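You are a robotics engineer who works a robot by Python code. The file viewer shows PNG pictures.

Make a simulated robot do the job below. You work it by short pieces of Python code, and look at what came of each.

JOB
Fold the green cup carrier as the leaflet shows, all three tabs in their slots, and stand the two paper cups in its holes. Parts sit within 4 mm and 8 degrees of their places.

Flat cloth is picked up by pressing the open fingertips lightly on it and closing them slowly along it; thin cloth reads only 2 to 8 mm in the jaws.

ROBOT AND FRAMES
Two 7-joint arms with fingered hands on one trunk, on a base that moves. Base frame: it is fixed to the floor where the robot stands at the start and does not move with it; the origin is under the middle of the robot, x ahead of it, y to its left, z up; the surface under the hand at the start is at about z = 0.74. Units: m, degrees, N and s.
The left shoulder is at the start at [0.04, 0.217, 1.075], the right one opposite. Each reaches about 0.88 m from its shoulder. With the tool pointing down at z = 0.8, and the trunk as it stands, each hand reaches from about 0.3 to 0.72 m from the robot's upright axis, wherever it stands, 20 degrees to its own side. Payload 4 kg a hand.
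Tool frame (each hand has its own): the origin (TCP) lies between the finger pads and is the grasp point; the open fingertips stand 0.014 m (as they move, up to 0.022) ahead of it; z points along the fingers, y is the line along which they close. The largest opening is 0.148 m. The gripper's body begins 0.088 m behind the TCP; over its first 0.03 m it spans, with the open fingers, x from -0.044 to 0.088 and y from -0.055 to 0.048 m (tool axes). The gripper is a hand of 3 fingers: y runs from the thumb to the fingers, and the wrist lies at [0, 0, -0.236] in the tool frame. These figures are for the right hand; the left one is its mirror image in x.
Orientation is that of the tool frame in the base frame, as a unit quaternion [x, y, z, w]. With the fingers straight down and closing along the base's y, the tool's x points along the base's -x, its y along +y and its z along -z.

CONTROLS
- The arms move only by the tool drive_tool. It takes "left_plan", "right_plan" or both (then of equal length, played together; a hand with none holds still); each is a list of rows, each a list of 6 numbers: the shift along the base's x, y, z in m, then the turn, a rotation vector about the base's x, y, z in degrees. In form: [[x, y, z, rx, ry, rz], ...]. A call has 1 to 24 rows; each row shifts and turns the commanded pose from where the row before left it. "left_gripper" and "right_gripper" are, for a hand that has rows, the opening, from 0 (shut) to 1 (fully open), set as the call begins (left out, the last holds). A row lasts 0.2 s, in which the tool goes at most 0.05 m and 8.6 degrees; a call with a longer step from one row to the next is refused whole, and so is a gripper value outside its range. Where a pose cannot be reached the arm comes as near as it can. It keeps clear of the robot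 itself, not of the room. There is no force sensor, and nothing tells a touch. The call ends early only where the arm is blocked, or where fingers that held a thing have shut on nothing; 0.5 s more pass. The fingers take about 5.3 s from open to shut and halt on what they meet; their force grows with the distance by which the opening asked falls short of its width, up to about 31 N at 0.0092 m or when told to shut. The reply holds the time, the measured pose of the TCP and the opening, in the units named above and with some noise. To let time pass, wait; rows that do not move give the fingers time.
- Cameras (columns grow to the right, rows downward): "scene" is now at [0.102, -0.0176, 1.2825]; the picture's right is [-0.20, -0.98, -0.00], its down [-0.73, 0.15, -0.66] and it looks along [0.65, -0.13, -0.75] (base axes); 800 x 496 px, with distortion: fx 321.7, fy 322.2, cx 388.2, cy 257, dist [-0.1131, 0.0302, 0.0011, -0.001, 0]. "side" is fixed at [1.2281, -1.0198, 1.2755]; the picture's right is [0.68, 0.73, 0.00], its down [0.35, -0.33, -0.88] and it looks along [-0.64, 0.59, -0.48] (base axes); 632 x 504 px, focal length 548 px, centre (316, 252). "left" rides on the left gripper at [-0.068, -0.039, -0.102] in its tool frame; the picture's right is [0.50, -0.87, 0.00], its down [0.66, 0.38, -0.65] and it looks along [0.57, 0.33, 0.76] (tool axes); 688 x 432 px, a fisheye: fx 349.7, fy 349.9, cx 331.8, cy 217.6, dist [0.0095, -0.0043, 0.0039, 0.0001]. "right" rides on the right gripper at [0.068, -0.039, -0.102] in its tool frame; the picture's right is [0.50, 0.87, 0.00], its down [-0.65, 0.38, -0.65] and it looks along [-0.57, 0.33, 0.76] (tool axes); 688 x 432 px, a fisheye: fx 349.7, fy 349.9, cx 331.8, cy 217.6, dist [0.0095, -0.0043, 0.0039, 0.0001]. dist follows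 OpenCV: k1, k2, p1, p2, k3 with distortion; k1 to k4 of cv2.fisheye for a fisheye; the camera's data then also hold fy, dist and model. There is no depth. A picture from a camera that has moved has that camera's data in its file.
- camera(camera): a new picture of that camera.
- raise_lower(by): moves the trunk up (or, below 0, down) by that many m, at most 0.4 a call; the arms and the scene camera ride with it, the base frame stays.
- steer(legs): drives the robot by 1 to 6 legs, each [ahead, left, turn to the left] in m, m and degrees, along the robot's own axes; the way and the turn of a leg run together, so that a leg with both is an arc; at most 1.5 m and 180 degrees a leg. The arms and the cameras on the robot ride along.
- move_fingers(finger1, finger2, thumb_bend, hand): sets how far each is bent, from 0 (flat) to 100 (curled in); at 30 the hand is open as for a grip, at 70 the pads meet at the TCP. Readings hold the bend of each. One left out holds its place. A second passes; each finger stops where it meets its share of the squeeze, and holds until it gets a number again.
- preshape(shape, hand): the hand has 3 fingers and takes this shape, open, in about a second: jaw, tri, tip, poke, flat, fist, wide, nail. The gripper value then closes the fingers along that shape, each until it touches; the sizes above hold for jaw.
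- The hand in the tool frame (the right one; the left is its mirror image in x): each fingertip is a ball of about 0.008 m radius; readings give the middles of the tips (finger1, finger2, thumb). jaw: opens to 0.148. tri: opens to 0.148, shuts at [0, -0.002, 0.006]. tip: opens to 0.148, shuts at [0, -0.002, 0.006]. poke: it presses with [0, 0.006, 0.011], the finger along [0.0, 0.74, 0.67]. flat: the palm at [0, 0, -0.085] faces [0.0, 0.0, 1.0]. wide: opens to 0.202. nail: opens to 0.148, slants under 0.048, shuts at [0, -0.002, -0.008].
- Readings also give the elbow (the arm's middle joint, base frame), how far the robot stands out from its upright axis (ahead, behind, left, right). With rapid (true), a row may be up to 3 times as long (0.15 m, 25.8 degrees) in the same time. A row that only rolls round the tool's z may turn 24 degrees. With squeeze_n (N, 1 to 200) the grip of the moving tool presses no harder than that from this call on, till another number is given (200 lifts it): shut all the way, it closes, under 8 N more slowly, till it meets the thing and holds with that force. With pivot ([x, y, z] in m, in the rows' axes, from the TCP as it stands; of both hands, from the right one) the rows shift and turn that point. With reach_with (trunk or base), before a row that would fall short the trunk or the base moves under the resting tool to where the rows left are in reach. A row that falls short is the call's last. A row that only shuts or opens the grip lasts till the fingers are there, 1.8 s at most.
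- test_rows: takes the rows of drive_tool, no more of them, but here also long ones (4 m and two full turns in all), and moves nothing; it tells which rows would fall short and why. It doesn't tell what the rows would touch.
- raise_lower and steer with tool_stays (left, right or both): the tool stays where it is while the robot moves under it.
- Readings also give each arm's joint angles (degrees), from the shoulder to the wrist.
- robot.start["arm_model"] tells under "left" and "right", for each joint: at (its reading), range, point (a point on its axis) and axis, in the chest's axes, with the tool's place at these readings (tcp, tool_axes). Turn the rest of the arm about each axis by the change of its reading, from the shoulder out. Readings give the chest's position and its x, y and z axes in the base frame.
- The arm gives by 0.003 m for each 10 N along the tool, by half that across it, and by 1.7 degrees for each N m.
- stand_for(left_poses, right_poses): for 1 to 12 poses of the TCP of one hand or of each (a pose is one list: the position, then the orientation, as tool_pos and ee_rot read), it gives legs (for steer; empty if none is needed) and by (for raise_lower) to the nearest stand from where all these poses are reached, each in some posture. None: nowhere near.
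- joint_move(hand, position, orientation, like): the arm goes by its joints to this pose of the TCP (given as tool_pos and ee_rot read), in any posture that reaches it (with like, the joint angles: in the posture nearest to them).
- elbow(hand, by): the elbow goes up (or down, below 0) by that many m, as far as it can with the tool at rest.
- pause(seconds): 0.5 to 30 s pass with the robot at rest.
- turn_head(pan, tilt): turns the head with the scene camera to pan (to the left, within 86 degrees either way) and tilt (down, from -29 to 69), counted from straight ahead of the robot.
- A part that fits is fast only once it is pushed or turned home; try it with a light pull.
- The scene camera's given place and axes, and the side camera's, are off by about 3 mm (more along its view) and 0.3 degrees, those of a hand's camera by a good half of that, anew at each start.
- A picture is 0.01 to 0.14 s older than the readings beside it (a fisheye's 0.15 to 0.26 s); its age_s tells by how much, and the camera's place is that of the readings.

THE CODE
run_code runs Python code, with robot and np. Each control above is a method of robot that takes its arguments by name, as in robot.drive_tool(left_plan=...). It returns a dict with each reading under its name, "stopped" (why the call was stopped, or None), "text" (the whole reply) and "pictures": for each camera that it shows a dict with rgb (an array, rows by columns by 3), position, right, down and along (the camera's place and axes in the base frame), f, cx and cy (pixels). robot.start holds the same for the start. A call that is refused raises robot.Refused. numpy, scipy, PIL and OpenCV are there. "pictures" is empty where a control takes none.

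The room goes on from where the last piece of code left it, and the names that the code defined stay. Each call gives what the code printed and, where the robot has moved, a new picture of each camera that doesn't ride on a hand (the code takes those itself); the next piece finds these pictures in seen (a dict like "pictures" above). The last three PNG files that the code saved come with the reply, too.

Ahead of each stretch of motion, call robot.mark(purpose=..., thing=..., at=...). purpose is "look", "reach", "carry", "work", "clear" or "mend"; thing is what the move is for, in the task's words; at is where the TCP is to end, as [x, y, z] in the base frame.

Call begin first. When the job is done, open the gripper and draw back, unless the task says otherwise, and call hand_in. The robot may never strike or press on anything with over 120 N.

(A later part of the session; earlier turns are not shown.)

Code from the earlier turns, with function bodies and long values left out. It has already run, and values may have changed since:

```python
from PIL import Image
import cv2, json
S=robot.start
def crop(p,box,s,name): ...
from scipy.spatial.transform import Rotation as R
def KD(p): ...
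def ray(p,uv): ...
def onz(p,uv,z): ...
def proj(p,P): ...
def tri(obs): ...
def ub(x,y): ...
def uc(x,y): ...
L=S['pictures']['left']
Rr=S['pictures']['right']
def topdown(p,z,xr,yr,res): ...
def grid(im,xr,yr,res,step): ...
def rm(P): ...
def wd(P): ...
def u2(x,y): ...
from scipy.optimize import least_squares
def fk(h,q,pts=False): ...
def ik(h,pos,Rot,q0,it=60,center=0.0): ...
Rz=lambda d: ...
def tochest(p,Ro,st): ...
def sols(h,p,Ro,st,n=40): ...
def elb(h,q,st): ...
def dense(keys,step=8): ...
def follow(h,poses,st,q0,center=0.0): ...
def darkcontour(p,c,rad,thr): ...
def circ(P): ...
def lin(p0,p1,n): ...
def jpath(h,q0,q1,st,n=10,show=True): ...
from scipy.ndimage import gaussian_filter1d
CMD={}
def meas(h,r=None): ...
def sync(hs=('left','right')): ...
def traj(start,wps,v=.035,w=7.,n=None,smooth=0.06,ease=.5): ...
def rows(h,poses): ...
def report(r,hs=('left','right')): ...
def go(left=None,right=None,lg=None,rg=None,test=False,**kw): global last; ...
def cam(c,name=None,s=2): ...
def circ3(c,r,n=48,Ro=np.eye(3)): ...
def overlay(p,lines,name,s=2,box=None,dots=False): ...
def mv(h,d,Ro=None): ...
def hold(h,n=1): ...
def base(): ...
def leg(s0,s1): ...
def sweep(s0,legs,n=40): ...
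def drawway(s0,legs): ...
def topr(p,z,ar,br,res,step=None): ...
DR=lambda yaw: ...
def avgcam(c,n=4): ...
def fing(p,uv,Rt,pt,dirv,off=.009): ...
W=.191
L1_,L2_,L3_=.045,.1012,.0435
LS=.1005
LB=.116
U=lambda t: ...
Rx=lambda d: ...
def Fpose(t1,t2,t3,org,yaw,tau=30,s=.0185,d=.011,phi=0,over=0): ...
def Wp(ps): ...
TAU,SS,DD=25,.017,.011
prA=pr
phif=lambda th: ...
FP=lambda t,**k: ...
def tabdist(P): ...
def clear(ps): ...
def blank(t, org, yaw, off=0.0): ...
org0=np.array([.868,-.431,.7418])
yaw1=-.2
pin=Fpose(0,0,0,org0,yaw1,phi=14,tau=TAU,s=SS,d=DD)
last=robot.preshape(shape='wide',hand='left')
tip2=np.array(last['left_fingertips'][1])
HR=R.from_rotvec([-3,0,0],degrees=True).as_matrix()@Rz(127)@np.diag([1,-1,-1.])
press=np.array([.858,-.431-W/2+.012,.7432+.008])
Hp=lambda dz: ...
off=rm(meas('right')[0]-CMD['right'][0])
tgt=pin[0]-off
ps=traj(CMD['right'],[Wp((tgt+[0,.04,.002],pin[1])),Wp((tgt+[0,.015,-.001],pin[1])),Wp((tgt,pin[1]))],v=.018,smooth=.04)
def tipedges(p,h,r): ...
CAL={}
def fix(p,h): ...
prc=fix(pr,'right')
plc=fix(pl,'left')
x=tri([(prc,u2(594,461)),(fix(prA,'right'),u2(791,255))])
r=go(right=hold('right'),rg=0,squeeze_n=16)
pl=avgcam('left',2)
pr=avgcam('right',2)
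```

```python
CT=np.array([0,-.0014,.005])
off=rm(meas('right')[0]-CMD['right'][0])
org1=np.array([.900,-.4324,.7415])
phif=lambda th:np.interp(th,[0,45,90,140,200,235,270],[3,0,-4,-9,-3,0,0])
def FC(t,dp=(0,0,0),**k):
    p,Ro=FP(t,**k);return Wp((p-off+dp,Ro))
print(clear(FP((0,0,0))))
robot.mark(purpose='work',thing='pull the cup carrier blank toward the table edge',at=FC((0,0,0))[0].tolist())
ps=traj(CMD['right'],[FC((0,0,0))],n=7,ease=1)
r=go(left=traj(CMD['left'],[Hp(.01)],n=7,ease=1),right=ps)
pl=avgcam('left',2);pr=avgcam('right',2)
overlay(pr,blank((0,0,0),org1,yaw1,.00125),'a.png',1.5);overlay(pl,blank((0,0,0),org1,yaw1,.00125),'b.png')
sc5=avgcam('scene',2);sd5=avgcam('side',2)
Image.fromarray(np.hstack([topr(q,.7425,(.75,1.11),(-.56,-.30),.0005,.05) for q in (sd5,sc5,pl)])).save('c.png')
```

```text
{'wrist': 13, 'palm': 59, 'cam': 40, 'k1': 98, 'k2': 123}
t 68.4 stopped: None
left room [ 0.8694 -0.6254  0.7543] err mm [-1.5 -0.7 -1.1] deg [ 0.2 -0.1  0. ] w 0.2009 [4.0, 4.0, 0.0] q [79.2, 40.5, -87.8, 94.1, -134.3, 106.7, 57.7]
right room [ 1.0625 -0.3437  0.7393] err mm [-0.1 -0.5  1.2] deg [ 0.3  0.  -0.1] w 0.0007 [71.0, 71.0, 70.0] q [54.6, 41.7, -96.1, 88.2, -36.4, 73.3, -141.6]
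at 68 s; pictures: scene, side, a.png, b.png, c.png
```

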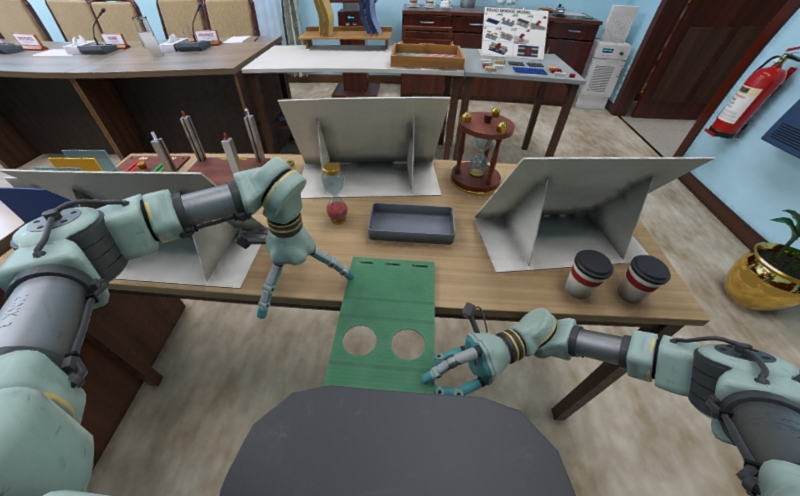

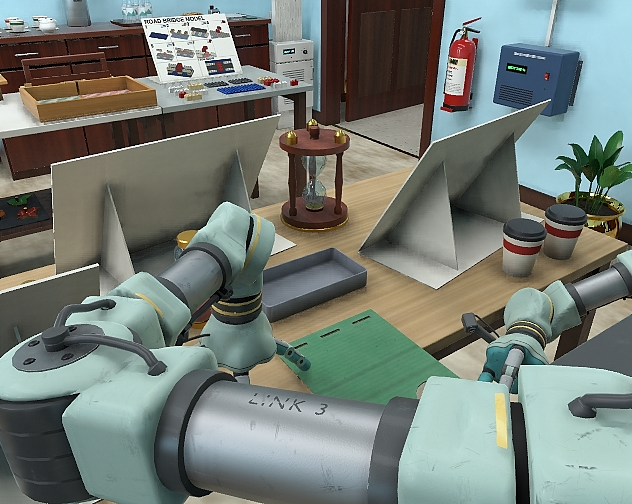

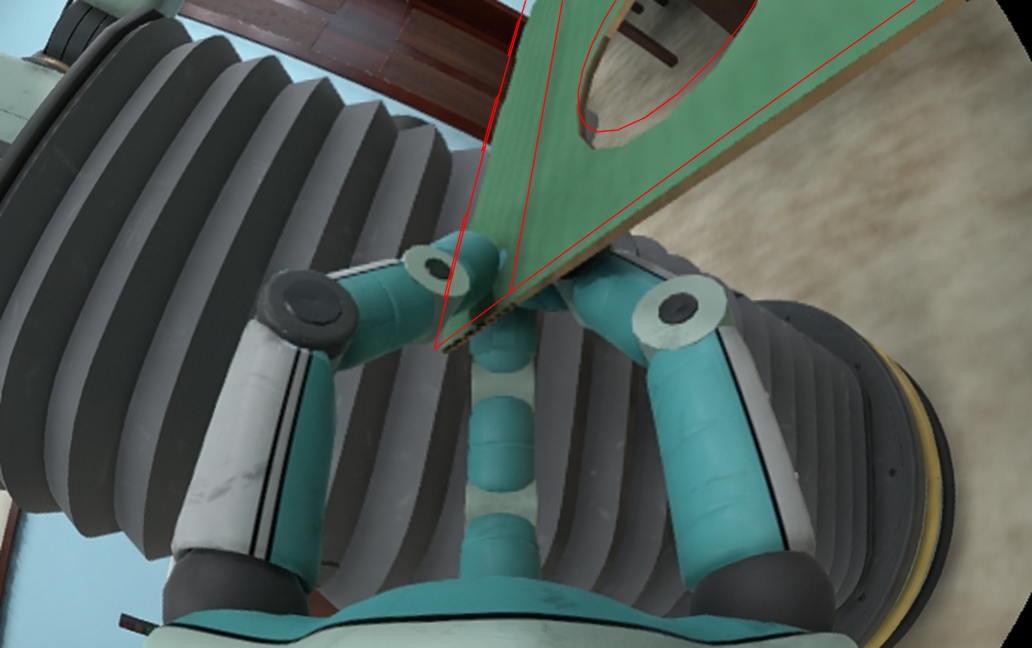

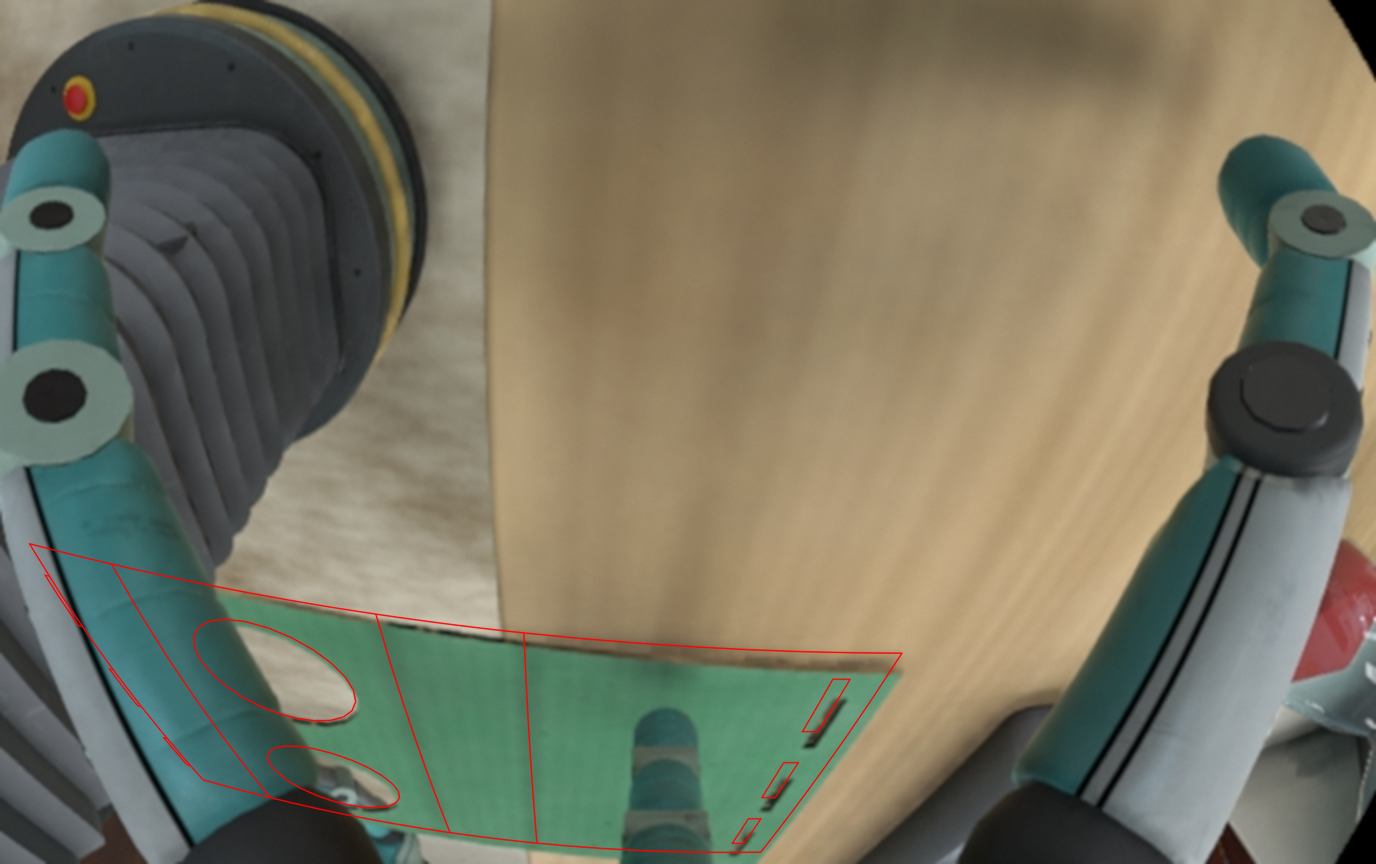

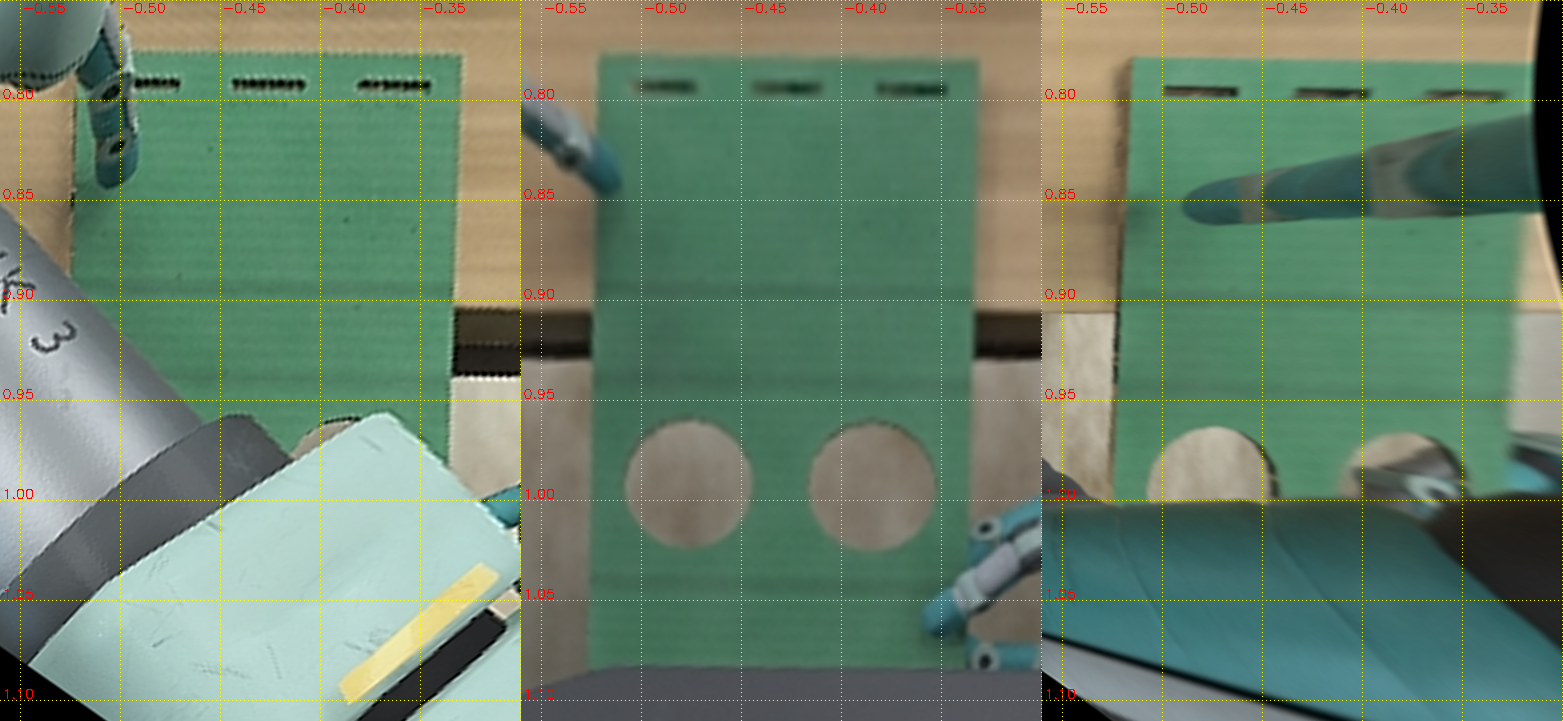

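```python
HR=R.from_rotvec([-4,0,0],degrees=True).as_matrix()@Rz(127)@np.diag([1,-1,-1.])
press=np.array([.860,-.5095,.7512])
robot.mark(purpose='work',thing='hold down the base of the cup carrier',at=Hp(-.007)[0].tolist())
r=go(left=traj(CMD['left'],[Hp(.004),Hp(-.007)],n=6,ease=.7),right=traj(CMD['right'],[mv('right',[0,0,.0015])],n=3))
def tips(h):
    p,Ro=meas(h);return rm(p+np.array(last[h+'_fingertips'])@Ro.T)
print(tips('left'),last['left_fingertips'],last['chest axes'])
yaw1=-1.1;org1=np.array([.8985,-.4295,.7415])
pl=avgcam('left',2);pr=avgcam('right',2)
overlay(pr,blank((0,0,0),org1,yaw1,.00125),'a.png',1.5);overlay(pl,blank((0,0,0),org1,yaw1,.00125),'b.png')
sc5=avgcam('scene',2);sd5=avgcam('side',2)
Image.fromarray(np.hstack([topr(q,.7425,(.75,1.11),(-.56,-.30),.0005,.05) for q in (sd5,sc5,pl)])).save('c.png')
```

```text
t 70.0 stopped: None
left room [ 0.8723 -0.6185  0.7428] err mm [-0.7  1.3  2.5] deg [ 0.5 -0.  -0.1] w 0.2009 [4.0, 3.0, 0.0] q [77.9, 39.5, -88.3, 93.7, -135.3, 105.8, 58.8]
right room [ 1.0627 -0.3441  0.7406] err mm [ 0.1 -0.9  1. ] deg [ 0.3 -0.  -0. ] w 0.0007 [71.0, 71.0, 70.0] q [54.6, 41.9, -96.1, 88.4, -36.4, 73.3, -141.5]
[[ 0.9731 -0.6603  0.758 ]
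 [ 0.8595 -0.5075  0.7488]
 [ 0.7863 -0.6825  0.7596]] [[-0.0946, 0.055, -0.0126], [0.096, 0.056, -0.0128], [-0.0003, -0.1078, -0.0129]] [[-0.9894, 0.145, -0.0041], [-0.145, -0.9894, -0.0001], [-0.0041, 0.0005, 1.0]]
at 70 s; pictures: scene, side, a.png, b.png, c.png
```

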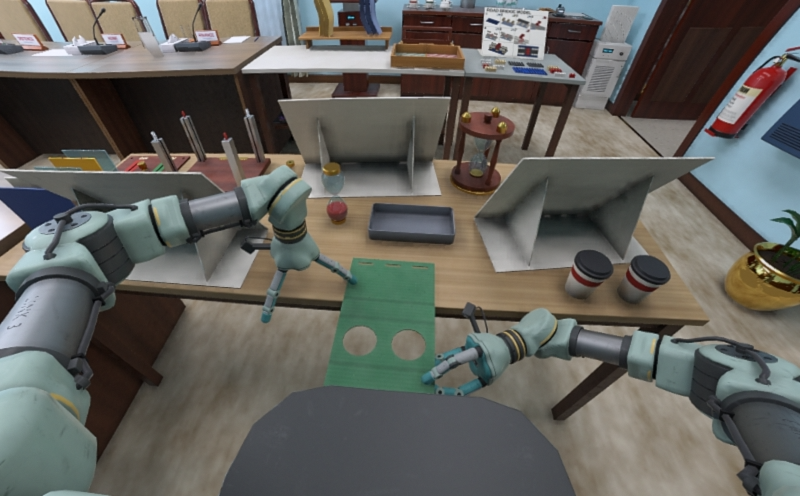

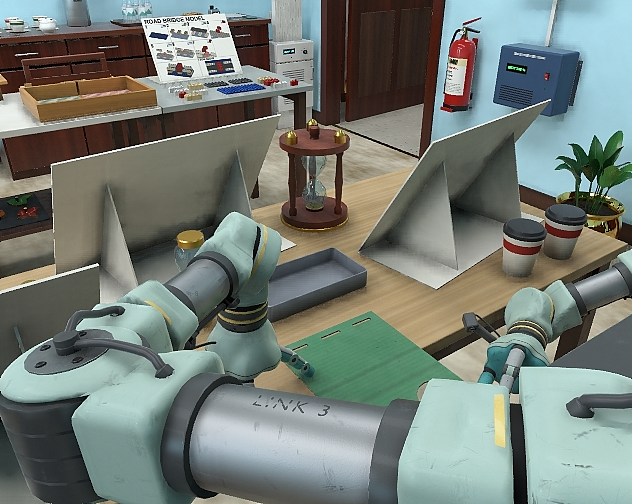

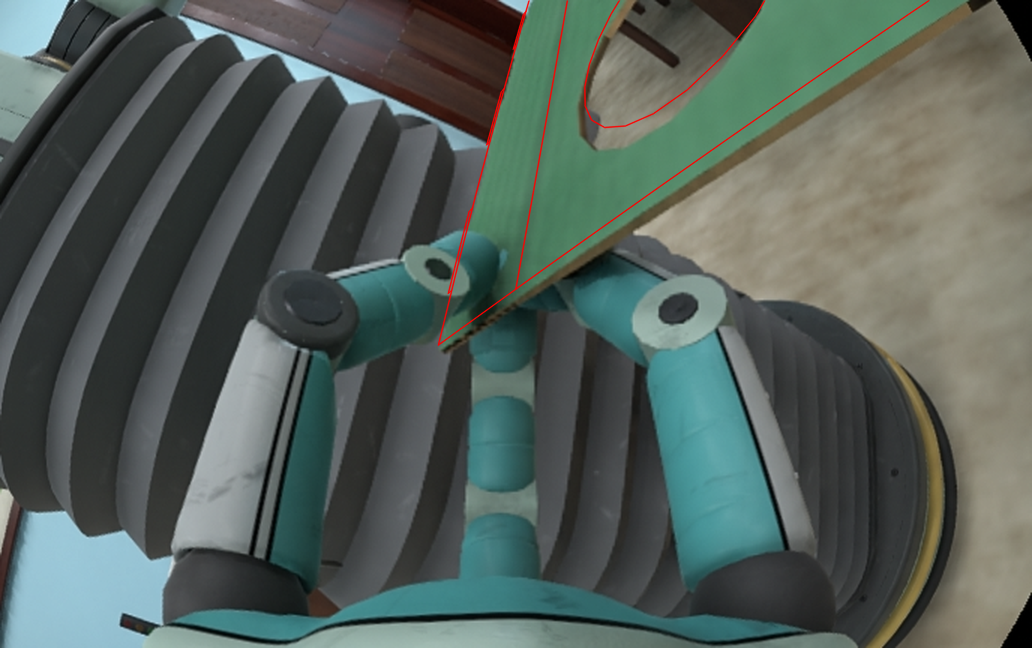

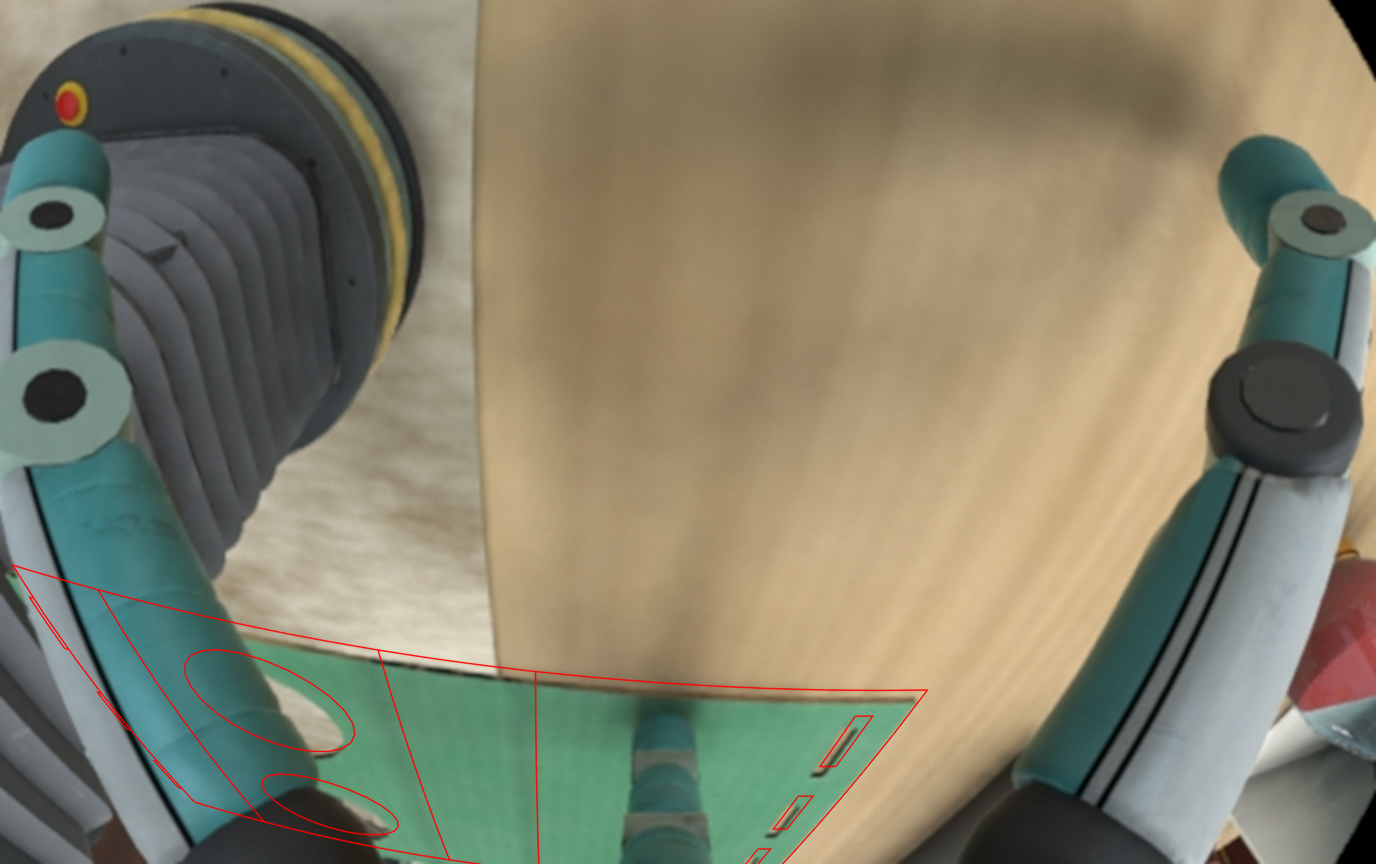

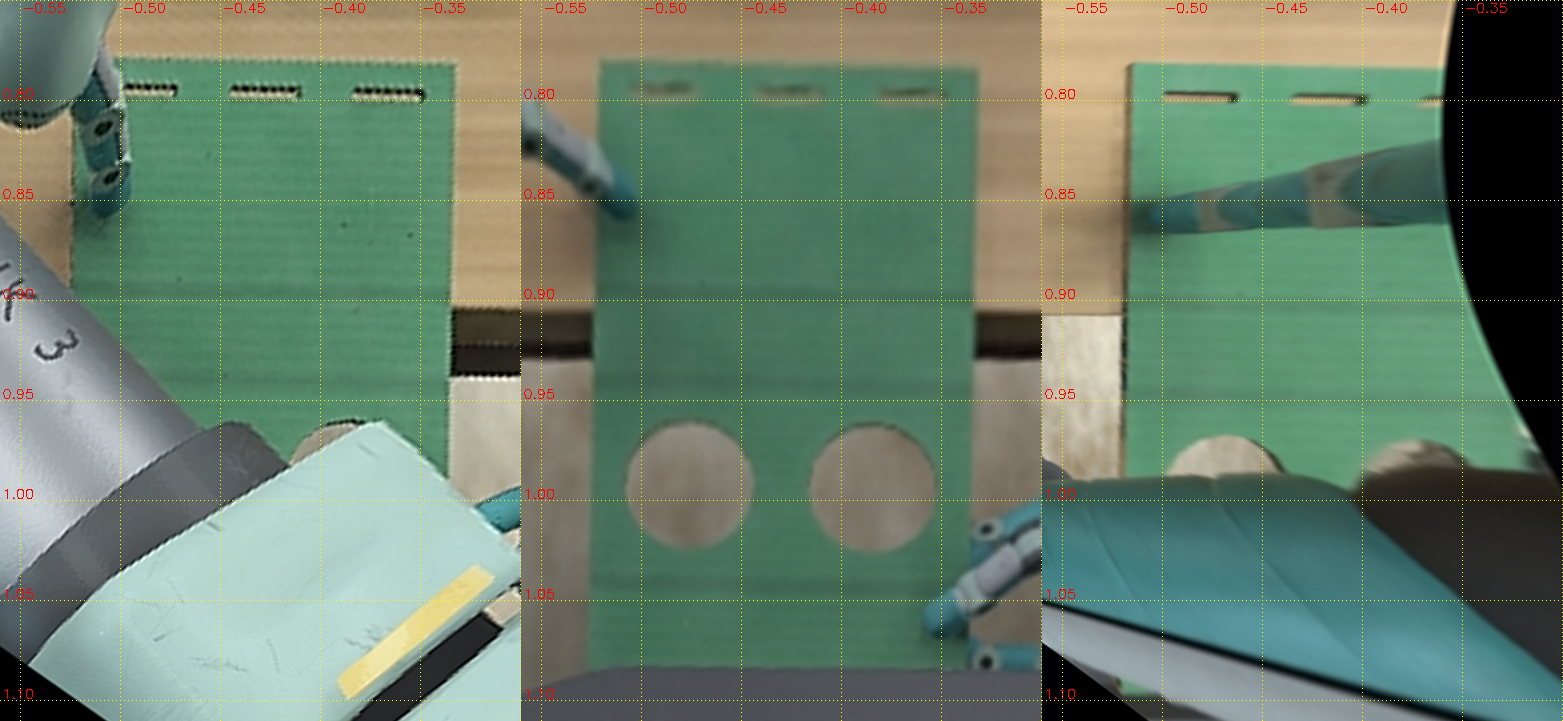

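```python
yaw1=-1.2;TAU=26
pm,Rm=meas('right');pinch=rm(pm+Rm@CT);off=rm(pm-CMD['right'][0])
org1=pinch-Rz(yaw1)@np.array([L1_+L2_+SS,W/2-DD,0]);print(pinch,org1)
# tie the resting cameras to the blank's known pose
def refit(p,P,uv):
    def mk(x):
        q=dict(p);Ro=R.from_rotvec(x[3:]).as_matrix();q['position']=p['position']+x[:3]
        for k in('right','down','along'):q[k]=Ro@p[k]
        return q
    s=least_squares(lambda x:np.r_[(proj(mk(x),P)-uv).ravel(),x[:3]/.004,x[3:]/.004],np.zeros(6));print(s.x*1000,abs(s.fun[:-6]).max());return s.x
def adj(p,x):
    q=dict(p);Ro=R.from_rotvec(x[3:]).as_matrix();q['position']=p['position']+x[:3]
    for k in('right','down','along'):q[k]=Ro@p[k]
    return q
BW=lambda P:wd(np.array(P,float)@Rz(yaw1).T+org1)
crop(pl,(340,330,480,432),10,'c.png')
XL=refit(pl,BW([[-LB,-W/2,.00125],[-LS,-.0803,.00125],[-LS,-.0443,.00125],[-LS,-.018,.00125],[-LS,.018,.00125],[L1_,-W/2,.00125]]),np.array([u2(916,702),u2(855,725),u2(817,777),u2(799,802),u2(772,838),u2(386,665)]))
def look(t,s=2):
    global pl,pr,sc5,sd5
    pl=adj(avgcam('left',2),XL);pr=avgcam('right',2);sc5=avgcam('scene',2);sd5=avgcam('side',2)
    bl=blank(t,org1,yaw1,.00125)
    overlay(pr,bl,'a.png',1.5);overlay(pl,bl,'b.png',s)
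    overlay(sc5,bl,'c.png',4,(290,200,500,400));a=Image.open('c.png').copy()
    overlay(sd5,bl,'c.png',4,(260,210,460,410));Image.fromarray(np.hstack([np.array(a),np.array(Image.open('c.png'))])).save('c.png')
def ease(a,b,n,e=.6):
    t=np.arange(1,n+1)/n;t=(1-e)*t+e*(3*t*t-2*t**3);return [np.array(a,float)*(1-x)+np.array(b,float)*x for x in t]
robot.mark(purpose='work',thing='fold up the cup carrier at its first crease',at=FC((90,0,0))[0].tolist())
ps=[FC(t,dp=-U(t[0])*.0007*min(1,t[0]/30)) for t in ease((0,0,0),(50,0,0),12)]
r=go(right=ps);print(r['right_fingertips'])
look((50,0,0))
```

```text
[ 1.0648 -0.3487  0.7417] [ 0.8999 -0.4298  0.7417]
[ 0.5228 -8.889   1.5569 -2.9079  0.8912  1.5461] 1.601555698070797
t 73.0 stopped: None
right room [ 1.0052 -0.3426  0.863 ] err mm [-0.6 -0.5  0.4] deg [ 0.  -0.1 -0. ] w 0.0007 [71.0, 71.0, 70.0] q [59.8, 42.0, -97.8, 88.9, -10.4, 81.8, -107.8]
[[0.0046, 0.0051, 0.0053], [-0.0057, 0.004, 0.0049], [0.0002, -0.0078, 0.0051]]
at 73 s; pictures: scene, side, a.png, b.png, c.png
```

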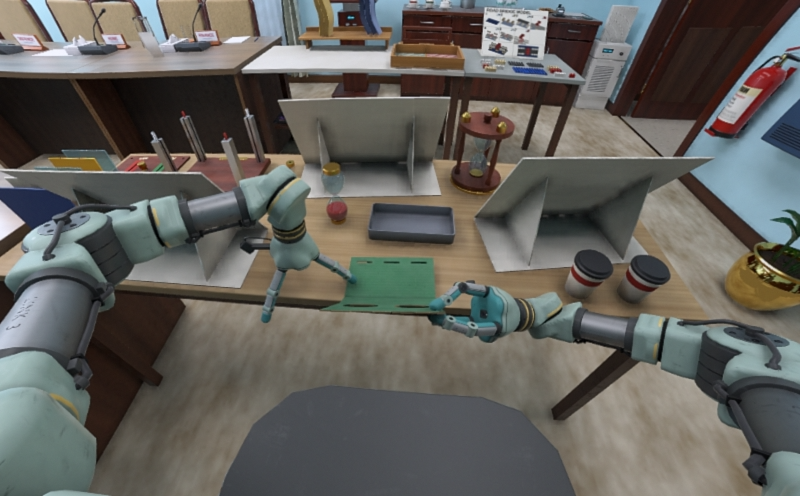

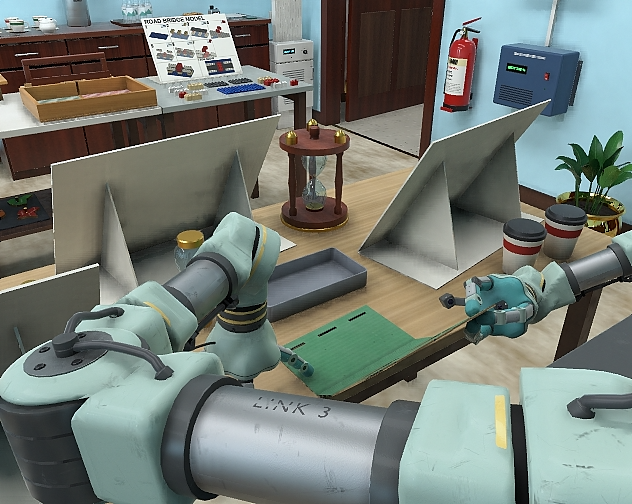

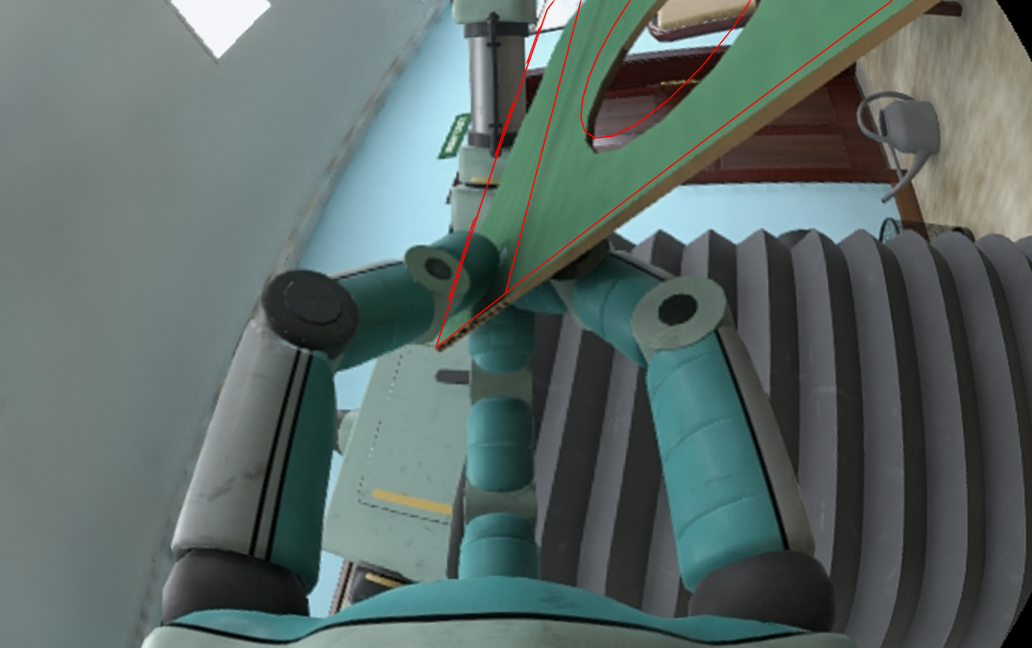

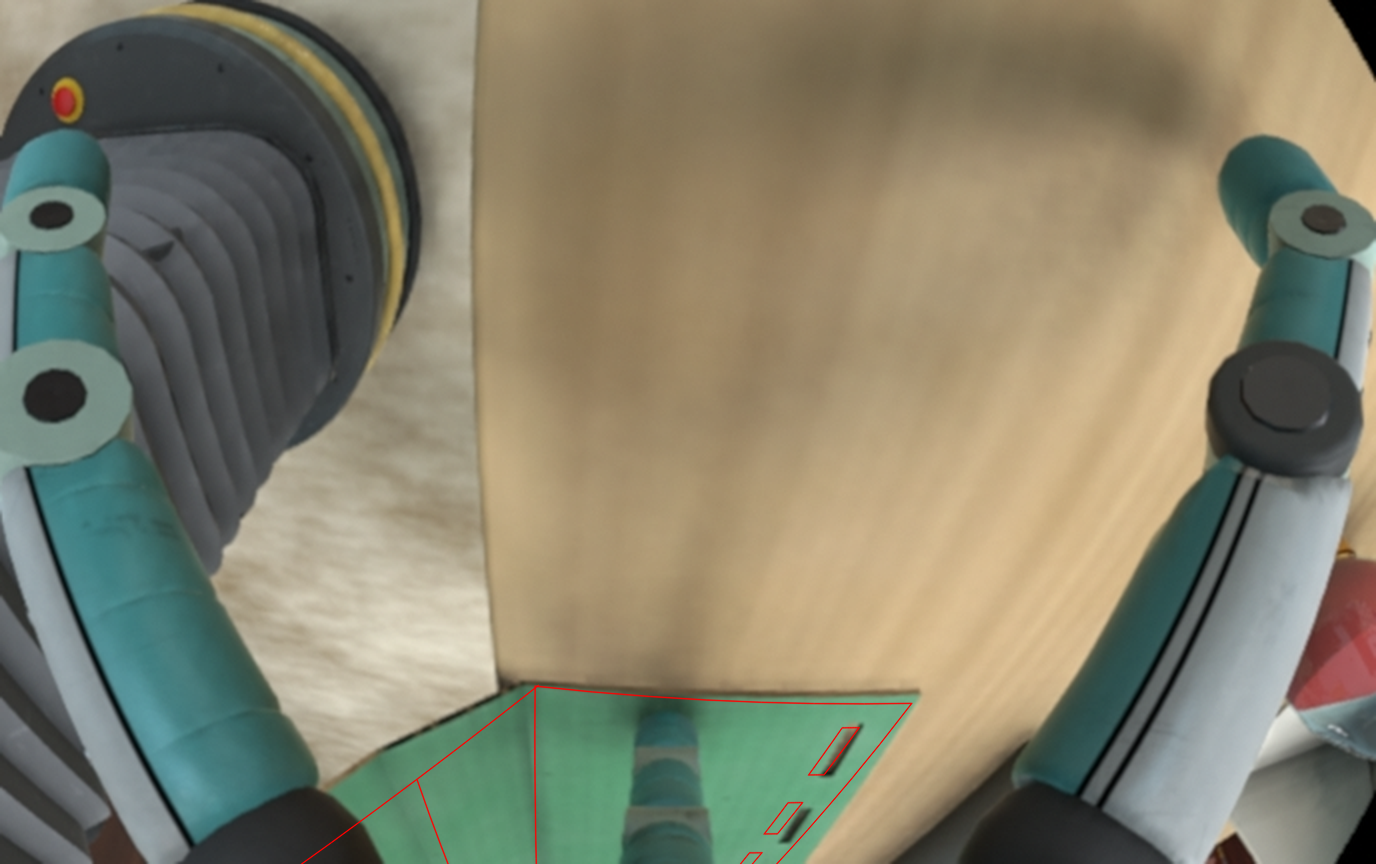

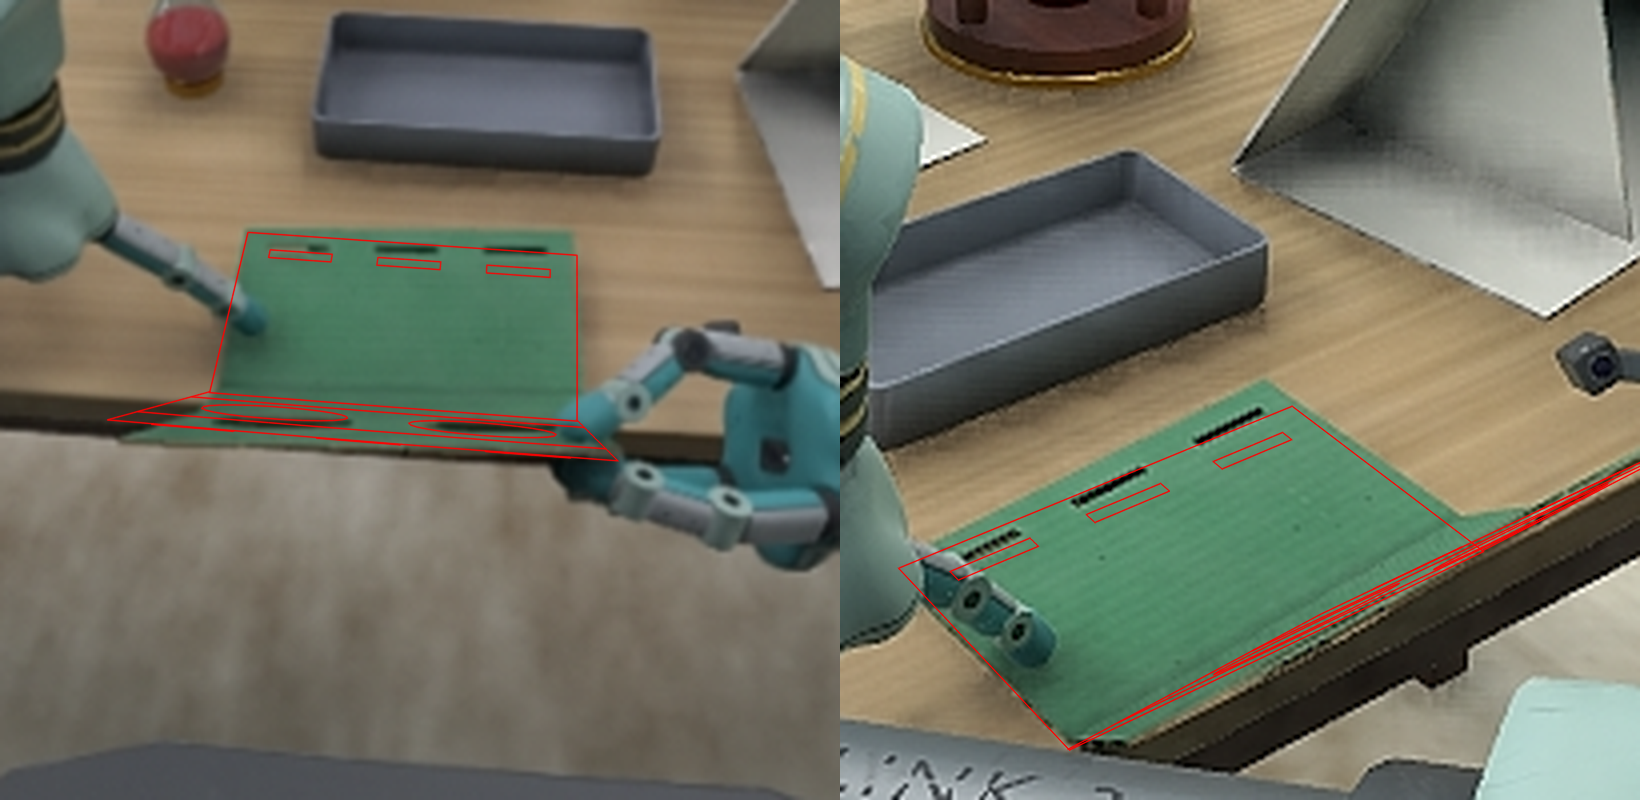

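```python
XS=np.r_[wd([.0045,.0005,0]),0,0,0];XC=np.r_[wd([.003,-.0015,0]),0,0,0]
def bpt(x,pan,s,y,offn=0.):
    # x: a,b,z,roll,pitch,yaw,t1,t2,t3 ; point s along panel pan, y across
    if pan==0:P=np.array([s,y,offn])
    else:
        th=np.cumsum(x[6:9]);Ls=(L1_,L2_,L3_)
        P=sum((Ls[i]*U(th[i]) for i in range(pan-1)),np.zeros(3))+s*U(th[pan-1])+offn*U(th[pan-1]+90)+[0,y,0]
    return R.from_euler('xyz',x[3:6],degrees=True).apply(P)+x[:3]
def blankx(x,offn=.00125):
    Ro=R.from_euler('xyz',x[3:6],degrees=True).as_matrix()
    return [wd(rm(l)@Ro.T+x[:3]) for l in blank(x[6:9],np.zeros(3),0,offn)]
def fit(obs,x0):
    def f(x):return np.r_[np.concatenate([(proj(p,wd(bpt(x,*m)))[0]-uv)*np.linalg.norm(wd(bpt(x0,*m))-p['position'])/p['f']*1000 for p,m,uv in obs]),(x-x0)*[20,20,20,.03,.03,.03,.01,.01,.01]]
    s=least_squares(f,x0,loss='soft_l1',x_scale=[.001]*3+[1]*6);print('fit',s.x,'res mm',s.fun[:-9].round(1))
    print('base corner z',[round(bpt(s.x,0,a,y)[2],4) for a in (0,-LB) for y in (-W/2,W/2)]);return s.x
cs=lambda x,y:(290+(x+.5)/4-.5,200+(y+.5)/4-.5)
cd=lambda x,y:(260+(x-840+.5)/4-.5,210+(y+.5)/4-.5)
u15=lambda x,y:((x+.5)/1.5-.5,(y+.5)/1.5-.5)
def show(x):
    bl=blankx(x)
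    overlay(pr,bl,'a.png',1.5);overlay(pl,bl,'b.png',2)
    overlay(sc5,bl,'c.png',4,(290,200,500,400));a=Image.open('c.png').copy()
    overlay(sd5,bl,'c.png',4,(260,210,460,410));Image.fromarray(np.hstack([np.array(a),np.array(Image.open('c.png'))])).save('c.png')
def snap():
    global pl,pr,sc5,sd5
    pl=adj(avgcam('left',2),XL);pr=avgcam('right',2);sc5=adj(avgcam('scene',2),XC);sd5=adj(avgcam('side',2),XS)
snap();h=W/2;e=.00125
obs=[(sd5,(0,-LB,h,e),cd(1263,379)),(sd5,(0,0,h,e),cd(1458,514)),(sd5,(0,-LS,.0623,e),cd(1228,427)),(sd5,(0,-LS,0,e),cd(1109,487)),
(sc5,(0,-LB,-h,e),cs(247,226)),(sc5,(0,-LB,h,e),cs(572,232)),(sc5,(3,L3_,-h,0),cs(118,440)),
(pl,(0,-LB,-h,e),u2(920,692)),(pl,(0,0,-h,e),u2(525,683)),(pl,(1,L1_,-h,e),u2(384,751)),(pl,(0,-LS,0,e),u2(795,826)),(pl,(0,-LS,-.0623,e),u2(841,750)),(pr,(3,L3_,h,e),u15(438,346))]
X=fit(obs,np.r_[org1,0,0,yaw1,40,10,0]);show(X)
report(last);print(tips('left'),tips('right'))
```

```text
fit [ 0.8957 -0.429   0.7472  2.1201 -0.7848  1.3426 31.7638  9.3456 31.1145] res mm [ 0.3  0.7  1.5  0.3 -0.4  0.1 -1.1 -0.2 -2.1  1.   0.1 -0.5 -0.   0.5 -1.2  1.6  2.5  2.9  1.5 -0.4  0.1 -0.8 -0.3  0.7 -0.3 -0.6]
base corner z [np.float64(0.7437), np.float64(0.7508), np.float64(0.7421), np.float64(0.7492)]
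t 73.0 stopped: None
left room [ 0.871  -0.6194  0.7425] err mm [-1.9  0.5  2.2] deg [0.8 0.1 0.1] w 0.2009 [4.0, 3.0, 0.0] q [77.8, 39.7, -88.0, 93.7, -135.3, 105.5, 58.9]
right room [ 1.0052 -0.3426  0.863 ] err mm [-0.6 -0.5  0.4] deg [ 0.  -0.1 -0. ] w 0.0007 [71.0, 71.0, 70.0] q [59.8, 42.0, -97.8, 88.9, -10.4, 81.8, -107.8]
[[ 0.972  -0.6608  0.7573]
 [ 0.8578 -0.5085  0.7492]
 [ 0.7853 -0.6839  0.7591]] [[ 1.0078 -0.3495  0.8584]
 [ 1.0128 -0.3447  0.866 ]
 [ 1.0004 -0.3471  0.8696]]
at 73 s; pictures: a.png, b.png, c.png
```

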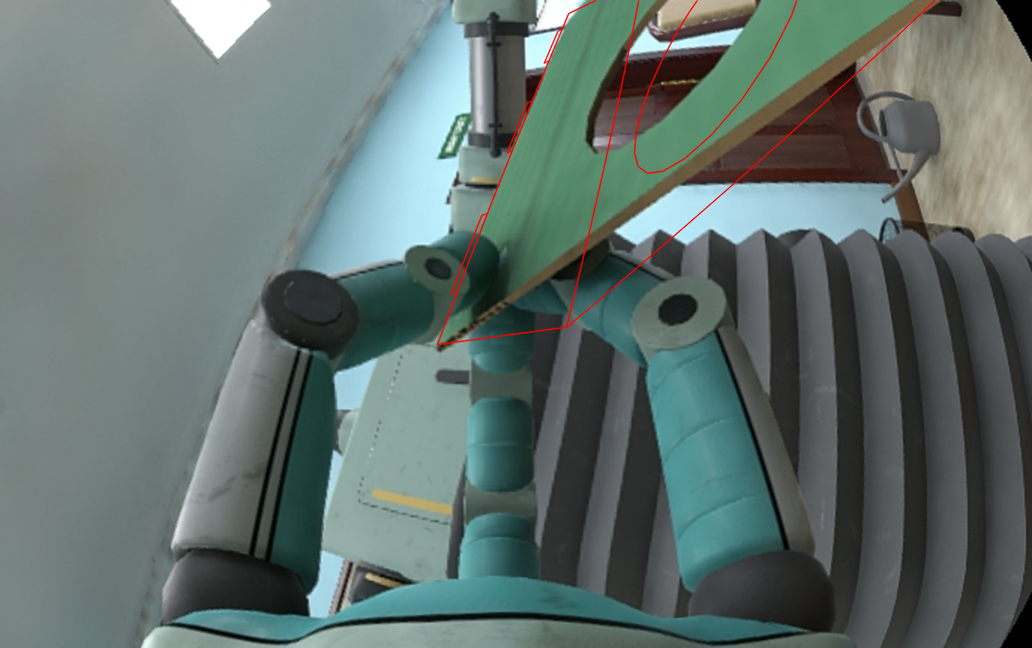

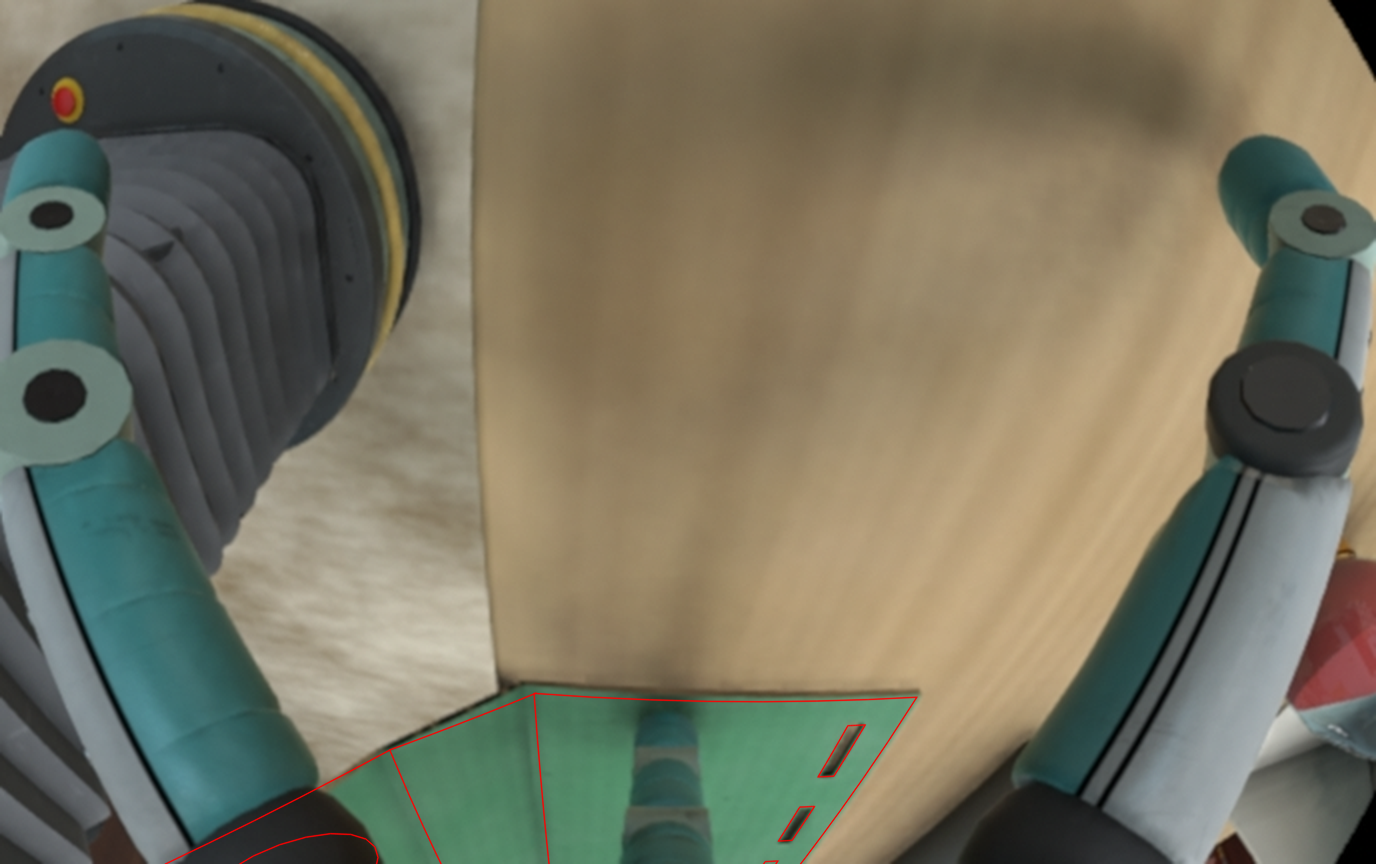

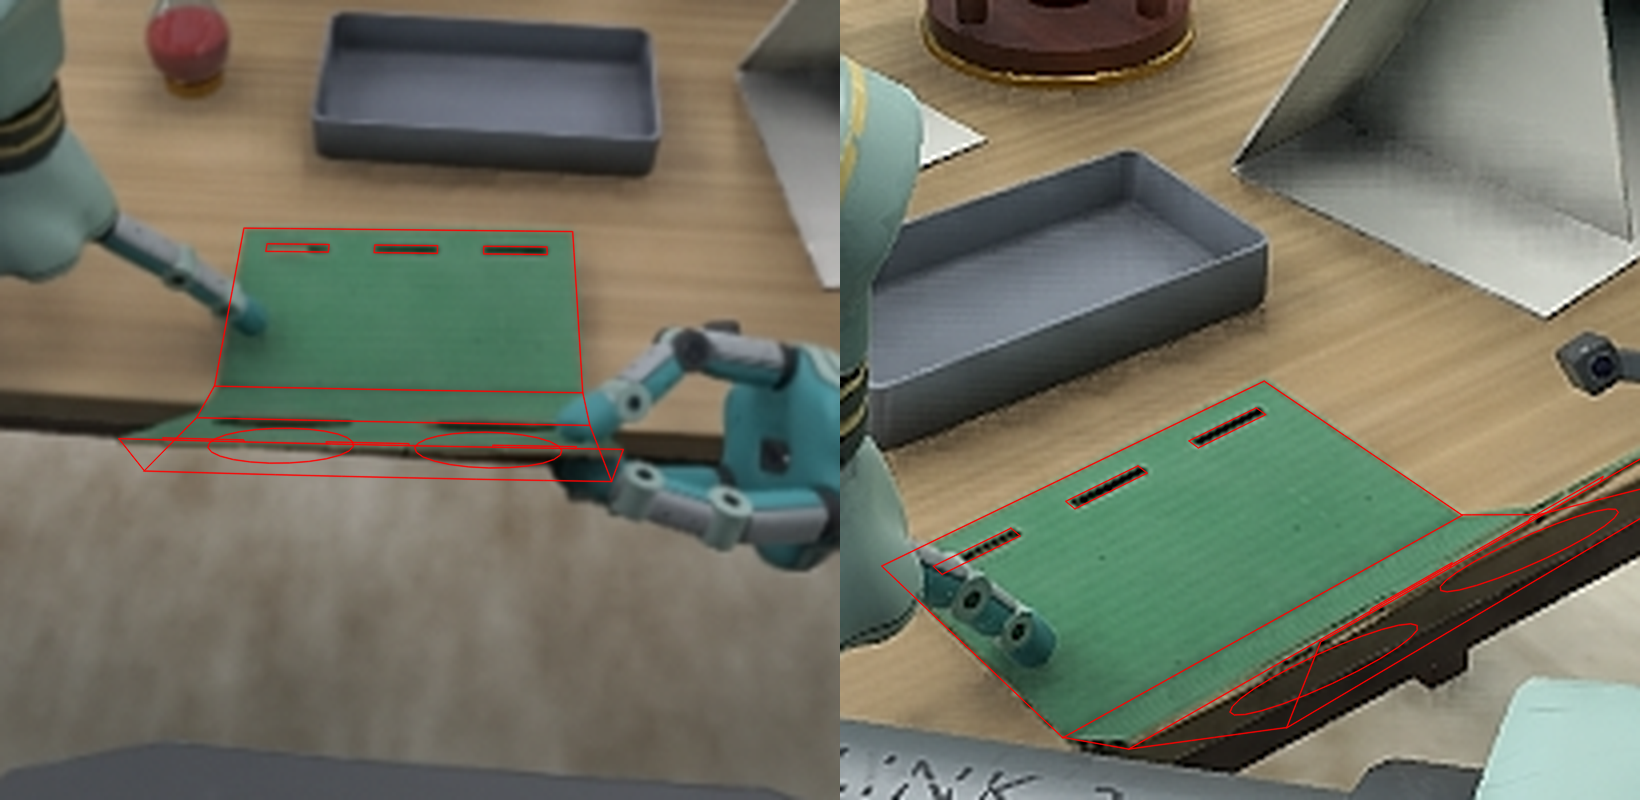

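```python
yaw1=.5;org1=np.array([.8965,-.429,.7417])
TAU=25
Lc=mv('left',wd([0,-.001,-.005]))
ts=ease((36,20,0),(66,20,0),11)
ps=[FC(t) for t in ts]
ps=traj(CMD['right'],[FC((36,20,0))],n=2)+ps
print(np.array(rows('right',ps)).round(3)[:4],clear(FP(ts[-1])))
r=go(left=traj(CMD['left'],[Lc],n=2),right=ps);print(tips('left'),r['left_fingertips'])
snap();show(np.r_[org1,0,0,yaw1,ts[-1]])
```

```text
[[-0.003  0.002 -0.    -0.184 -3.12   0.356]
 [-0.003  0.002 -0.    -0.184 -3.12   0.356]
 [-0.003  0.     0.003 -0.263 -1.546 -0.102]
 [-0.005  0.001  0.004 -0.385 -2.294 -0.154]] {'wrist': 17, 'palm': 63, 'cam': 26, 'k1': 105, 'k2': 128}
t 76.3 stopped: None
left room [ 0.8705 -0.6193  0.7393] err mm [-2.5  1.5  4. ] deg [ 1.7  0.3 -0.1] w 0.2004 [4.0, 5.0, 0.0] q [77.1, 40.1, -87.4, 93.7, -134.8, 104.5, 58.7]
right room [ 0.9239 -0.3401  0.898 ] err mm [ 0.1 -1.2  0.5] deg [-0.  -0.1  0.1] w 0.0008 [71.0, 71.0, 70.0] q [64.7, 41.5, -102.1, 87.8, 12.8, 75.1, -79.1]
[[ 0.9714 -0.6615  0.753 ]
 [ 0.8576 -0.5099  0.7469]
 [ 0.7846 -0.6837  0.7554]] [[-0.0946, 0.055, -0.0126], [0.095, 0.055, -0.012], [-0.0003, -0.1078, -0.0129]]
at 76 s; pictures: scene, side, a.png, b.png, c.png
```

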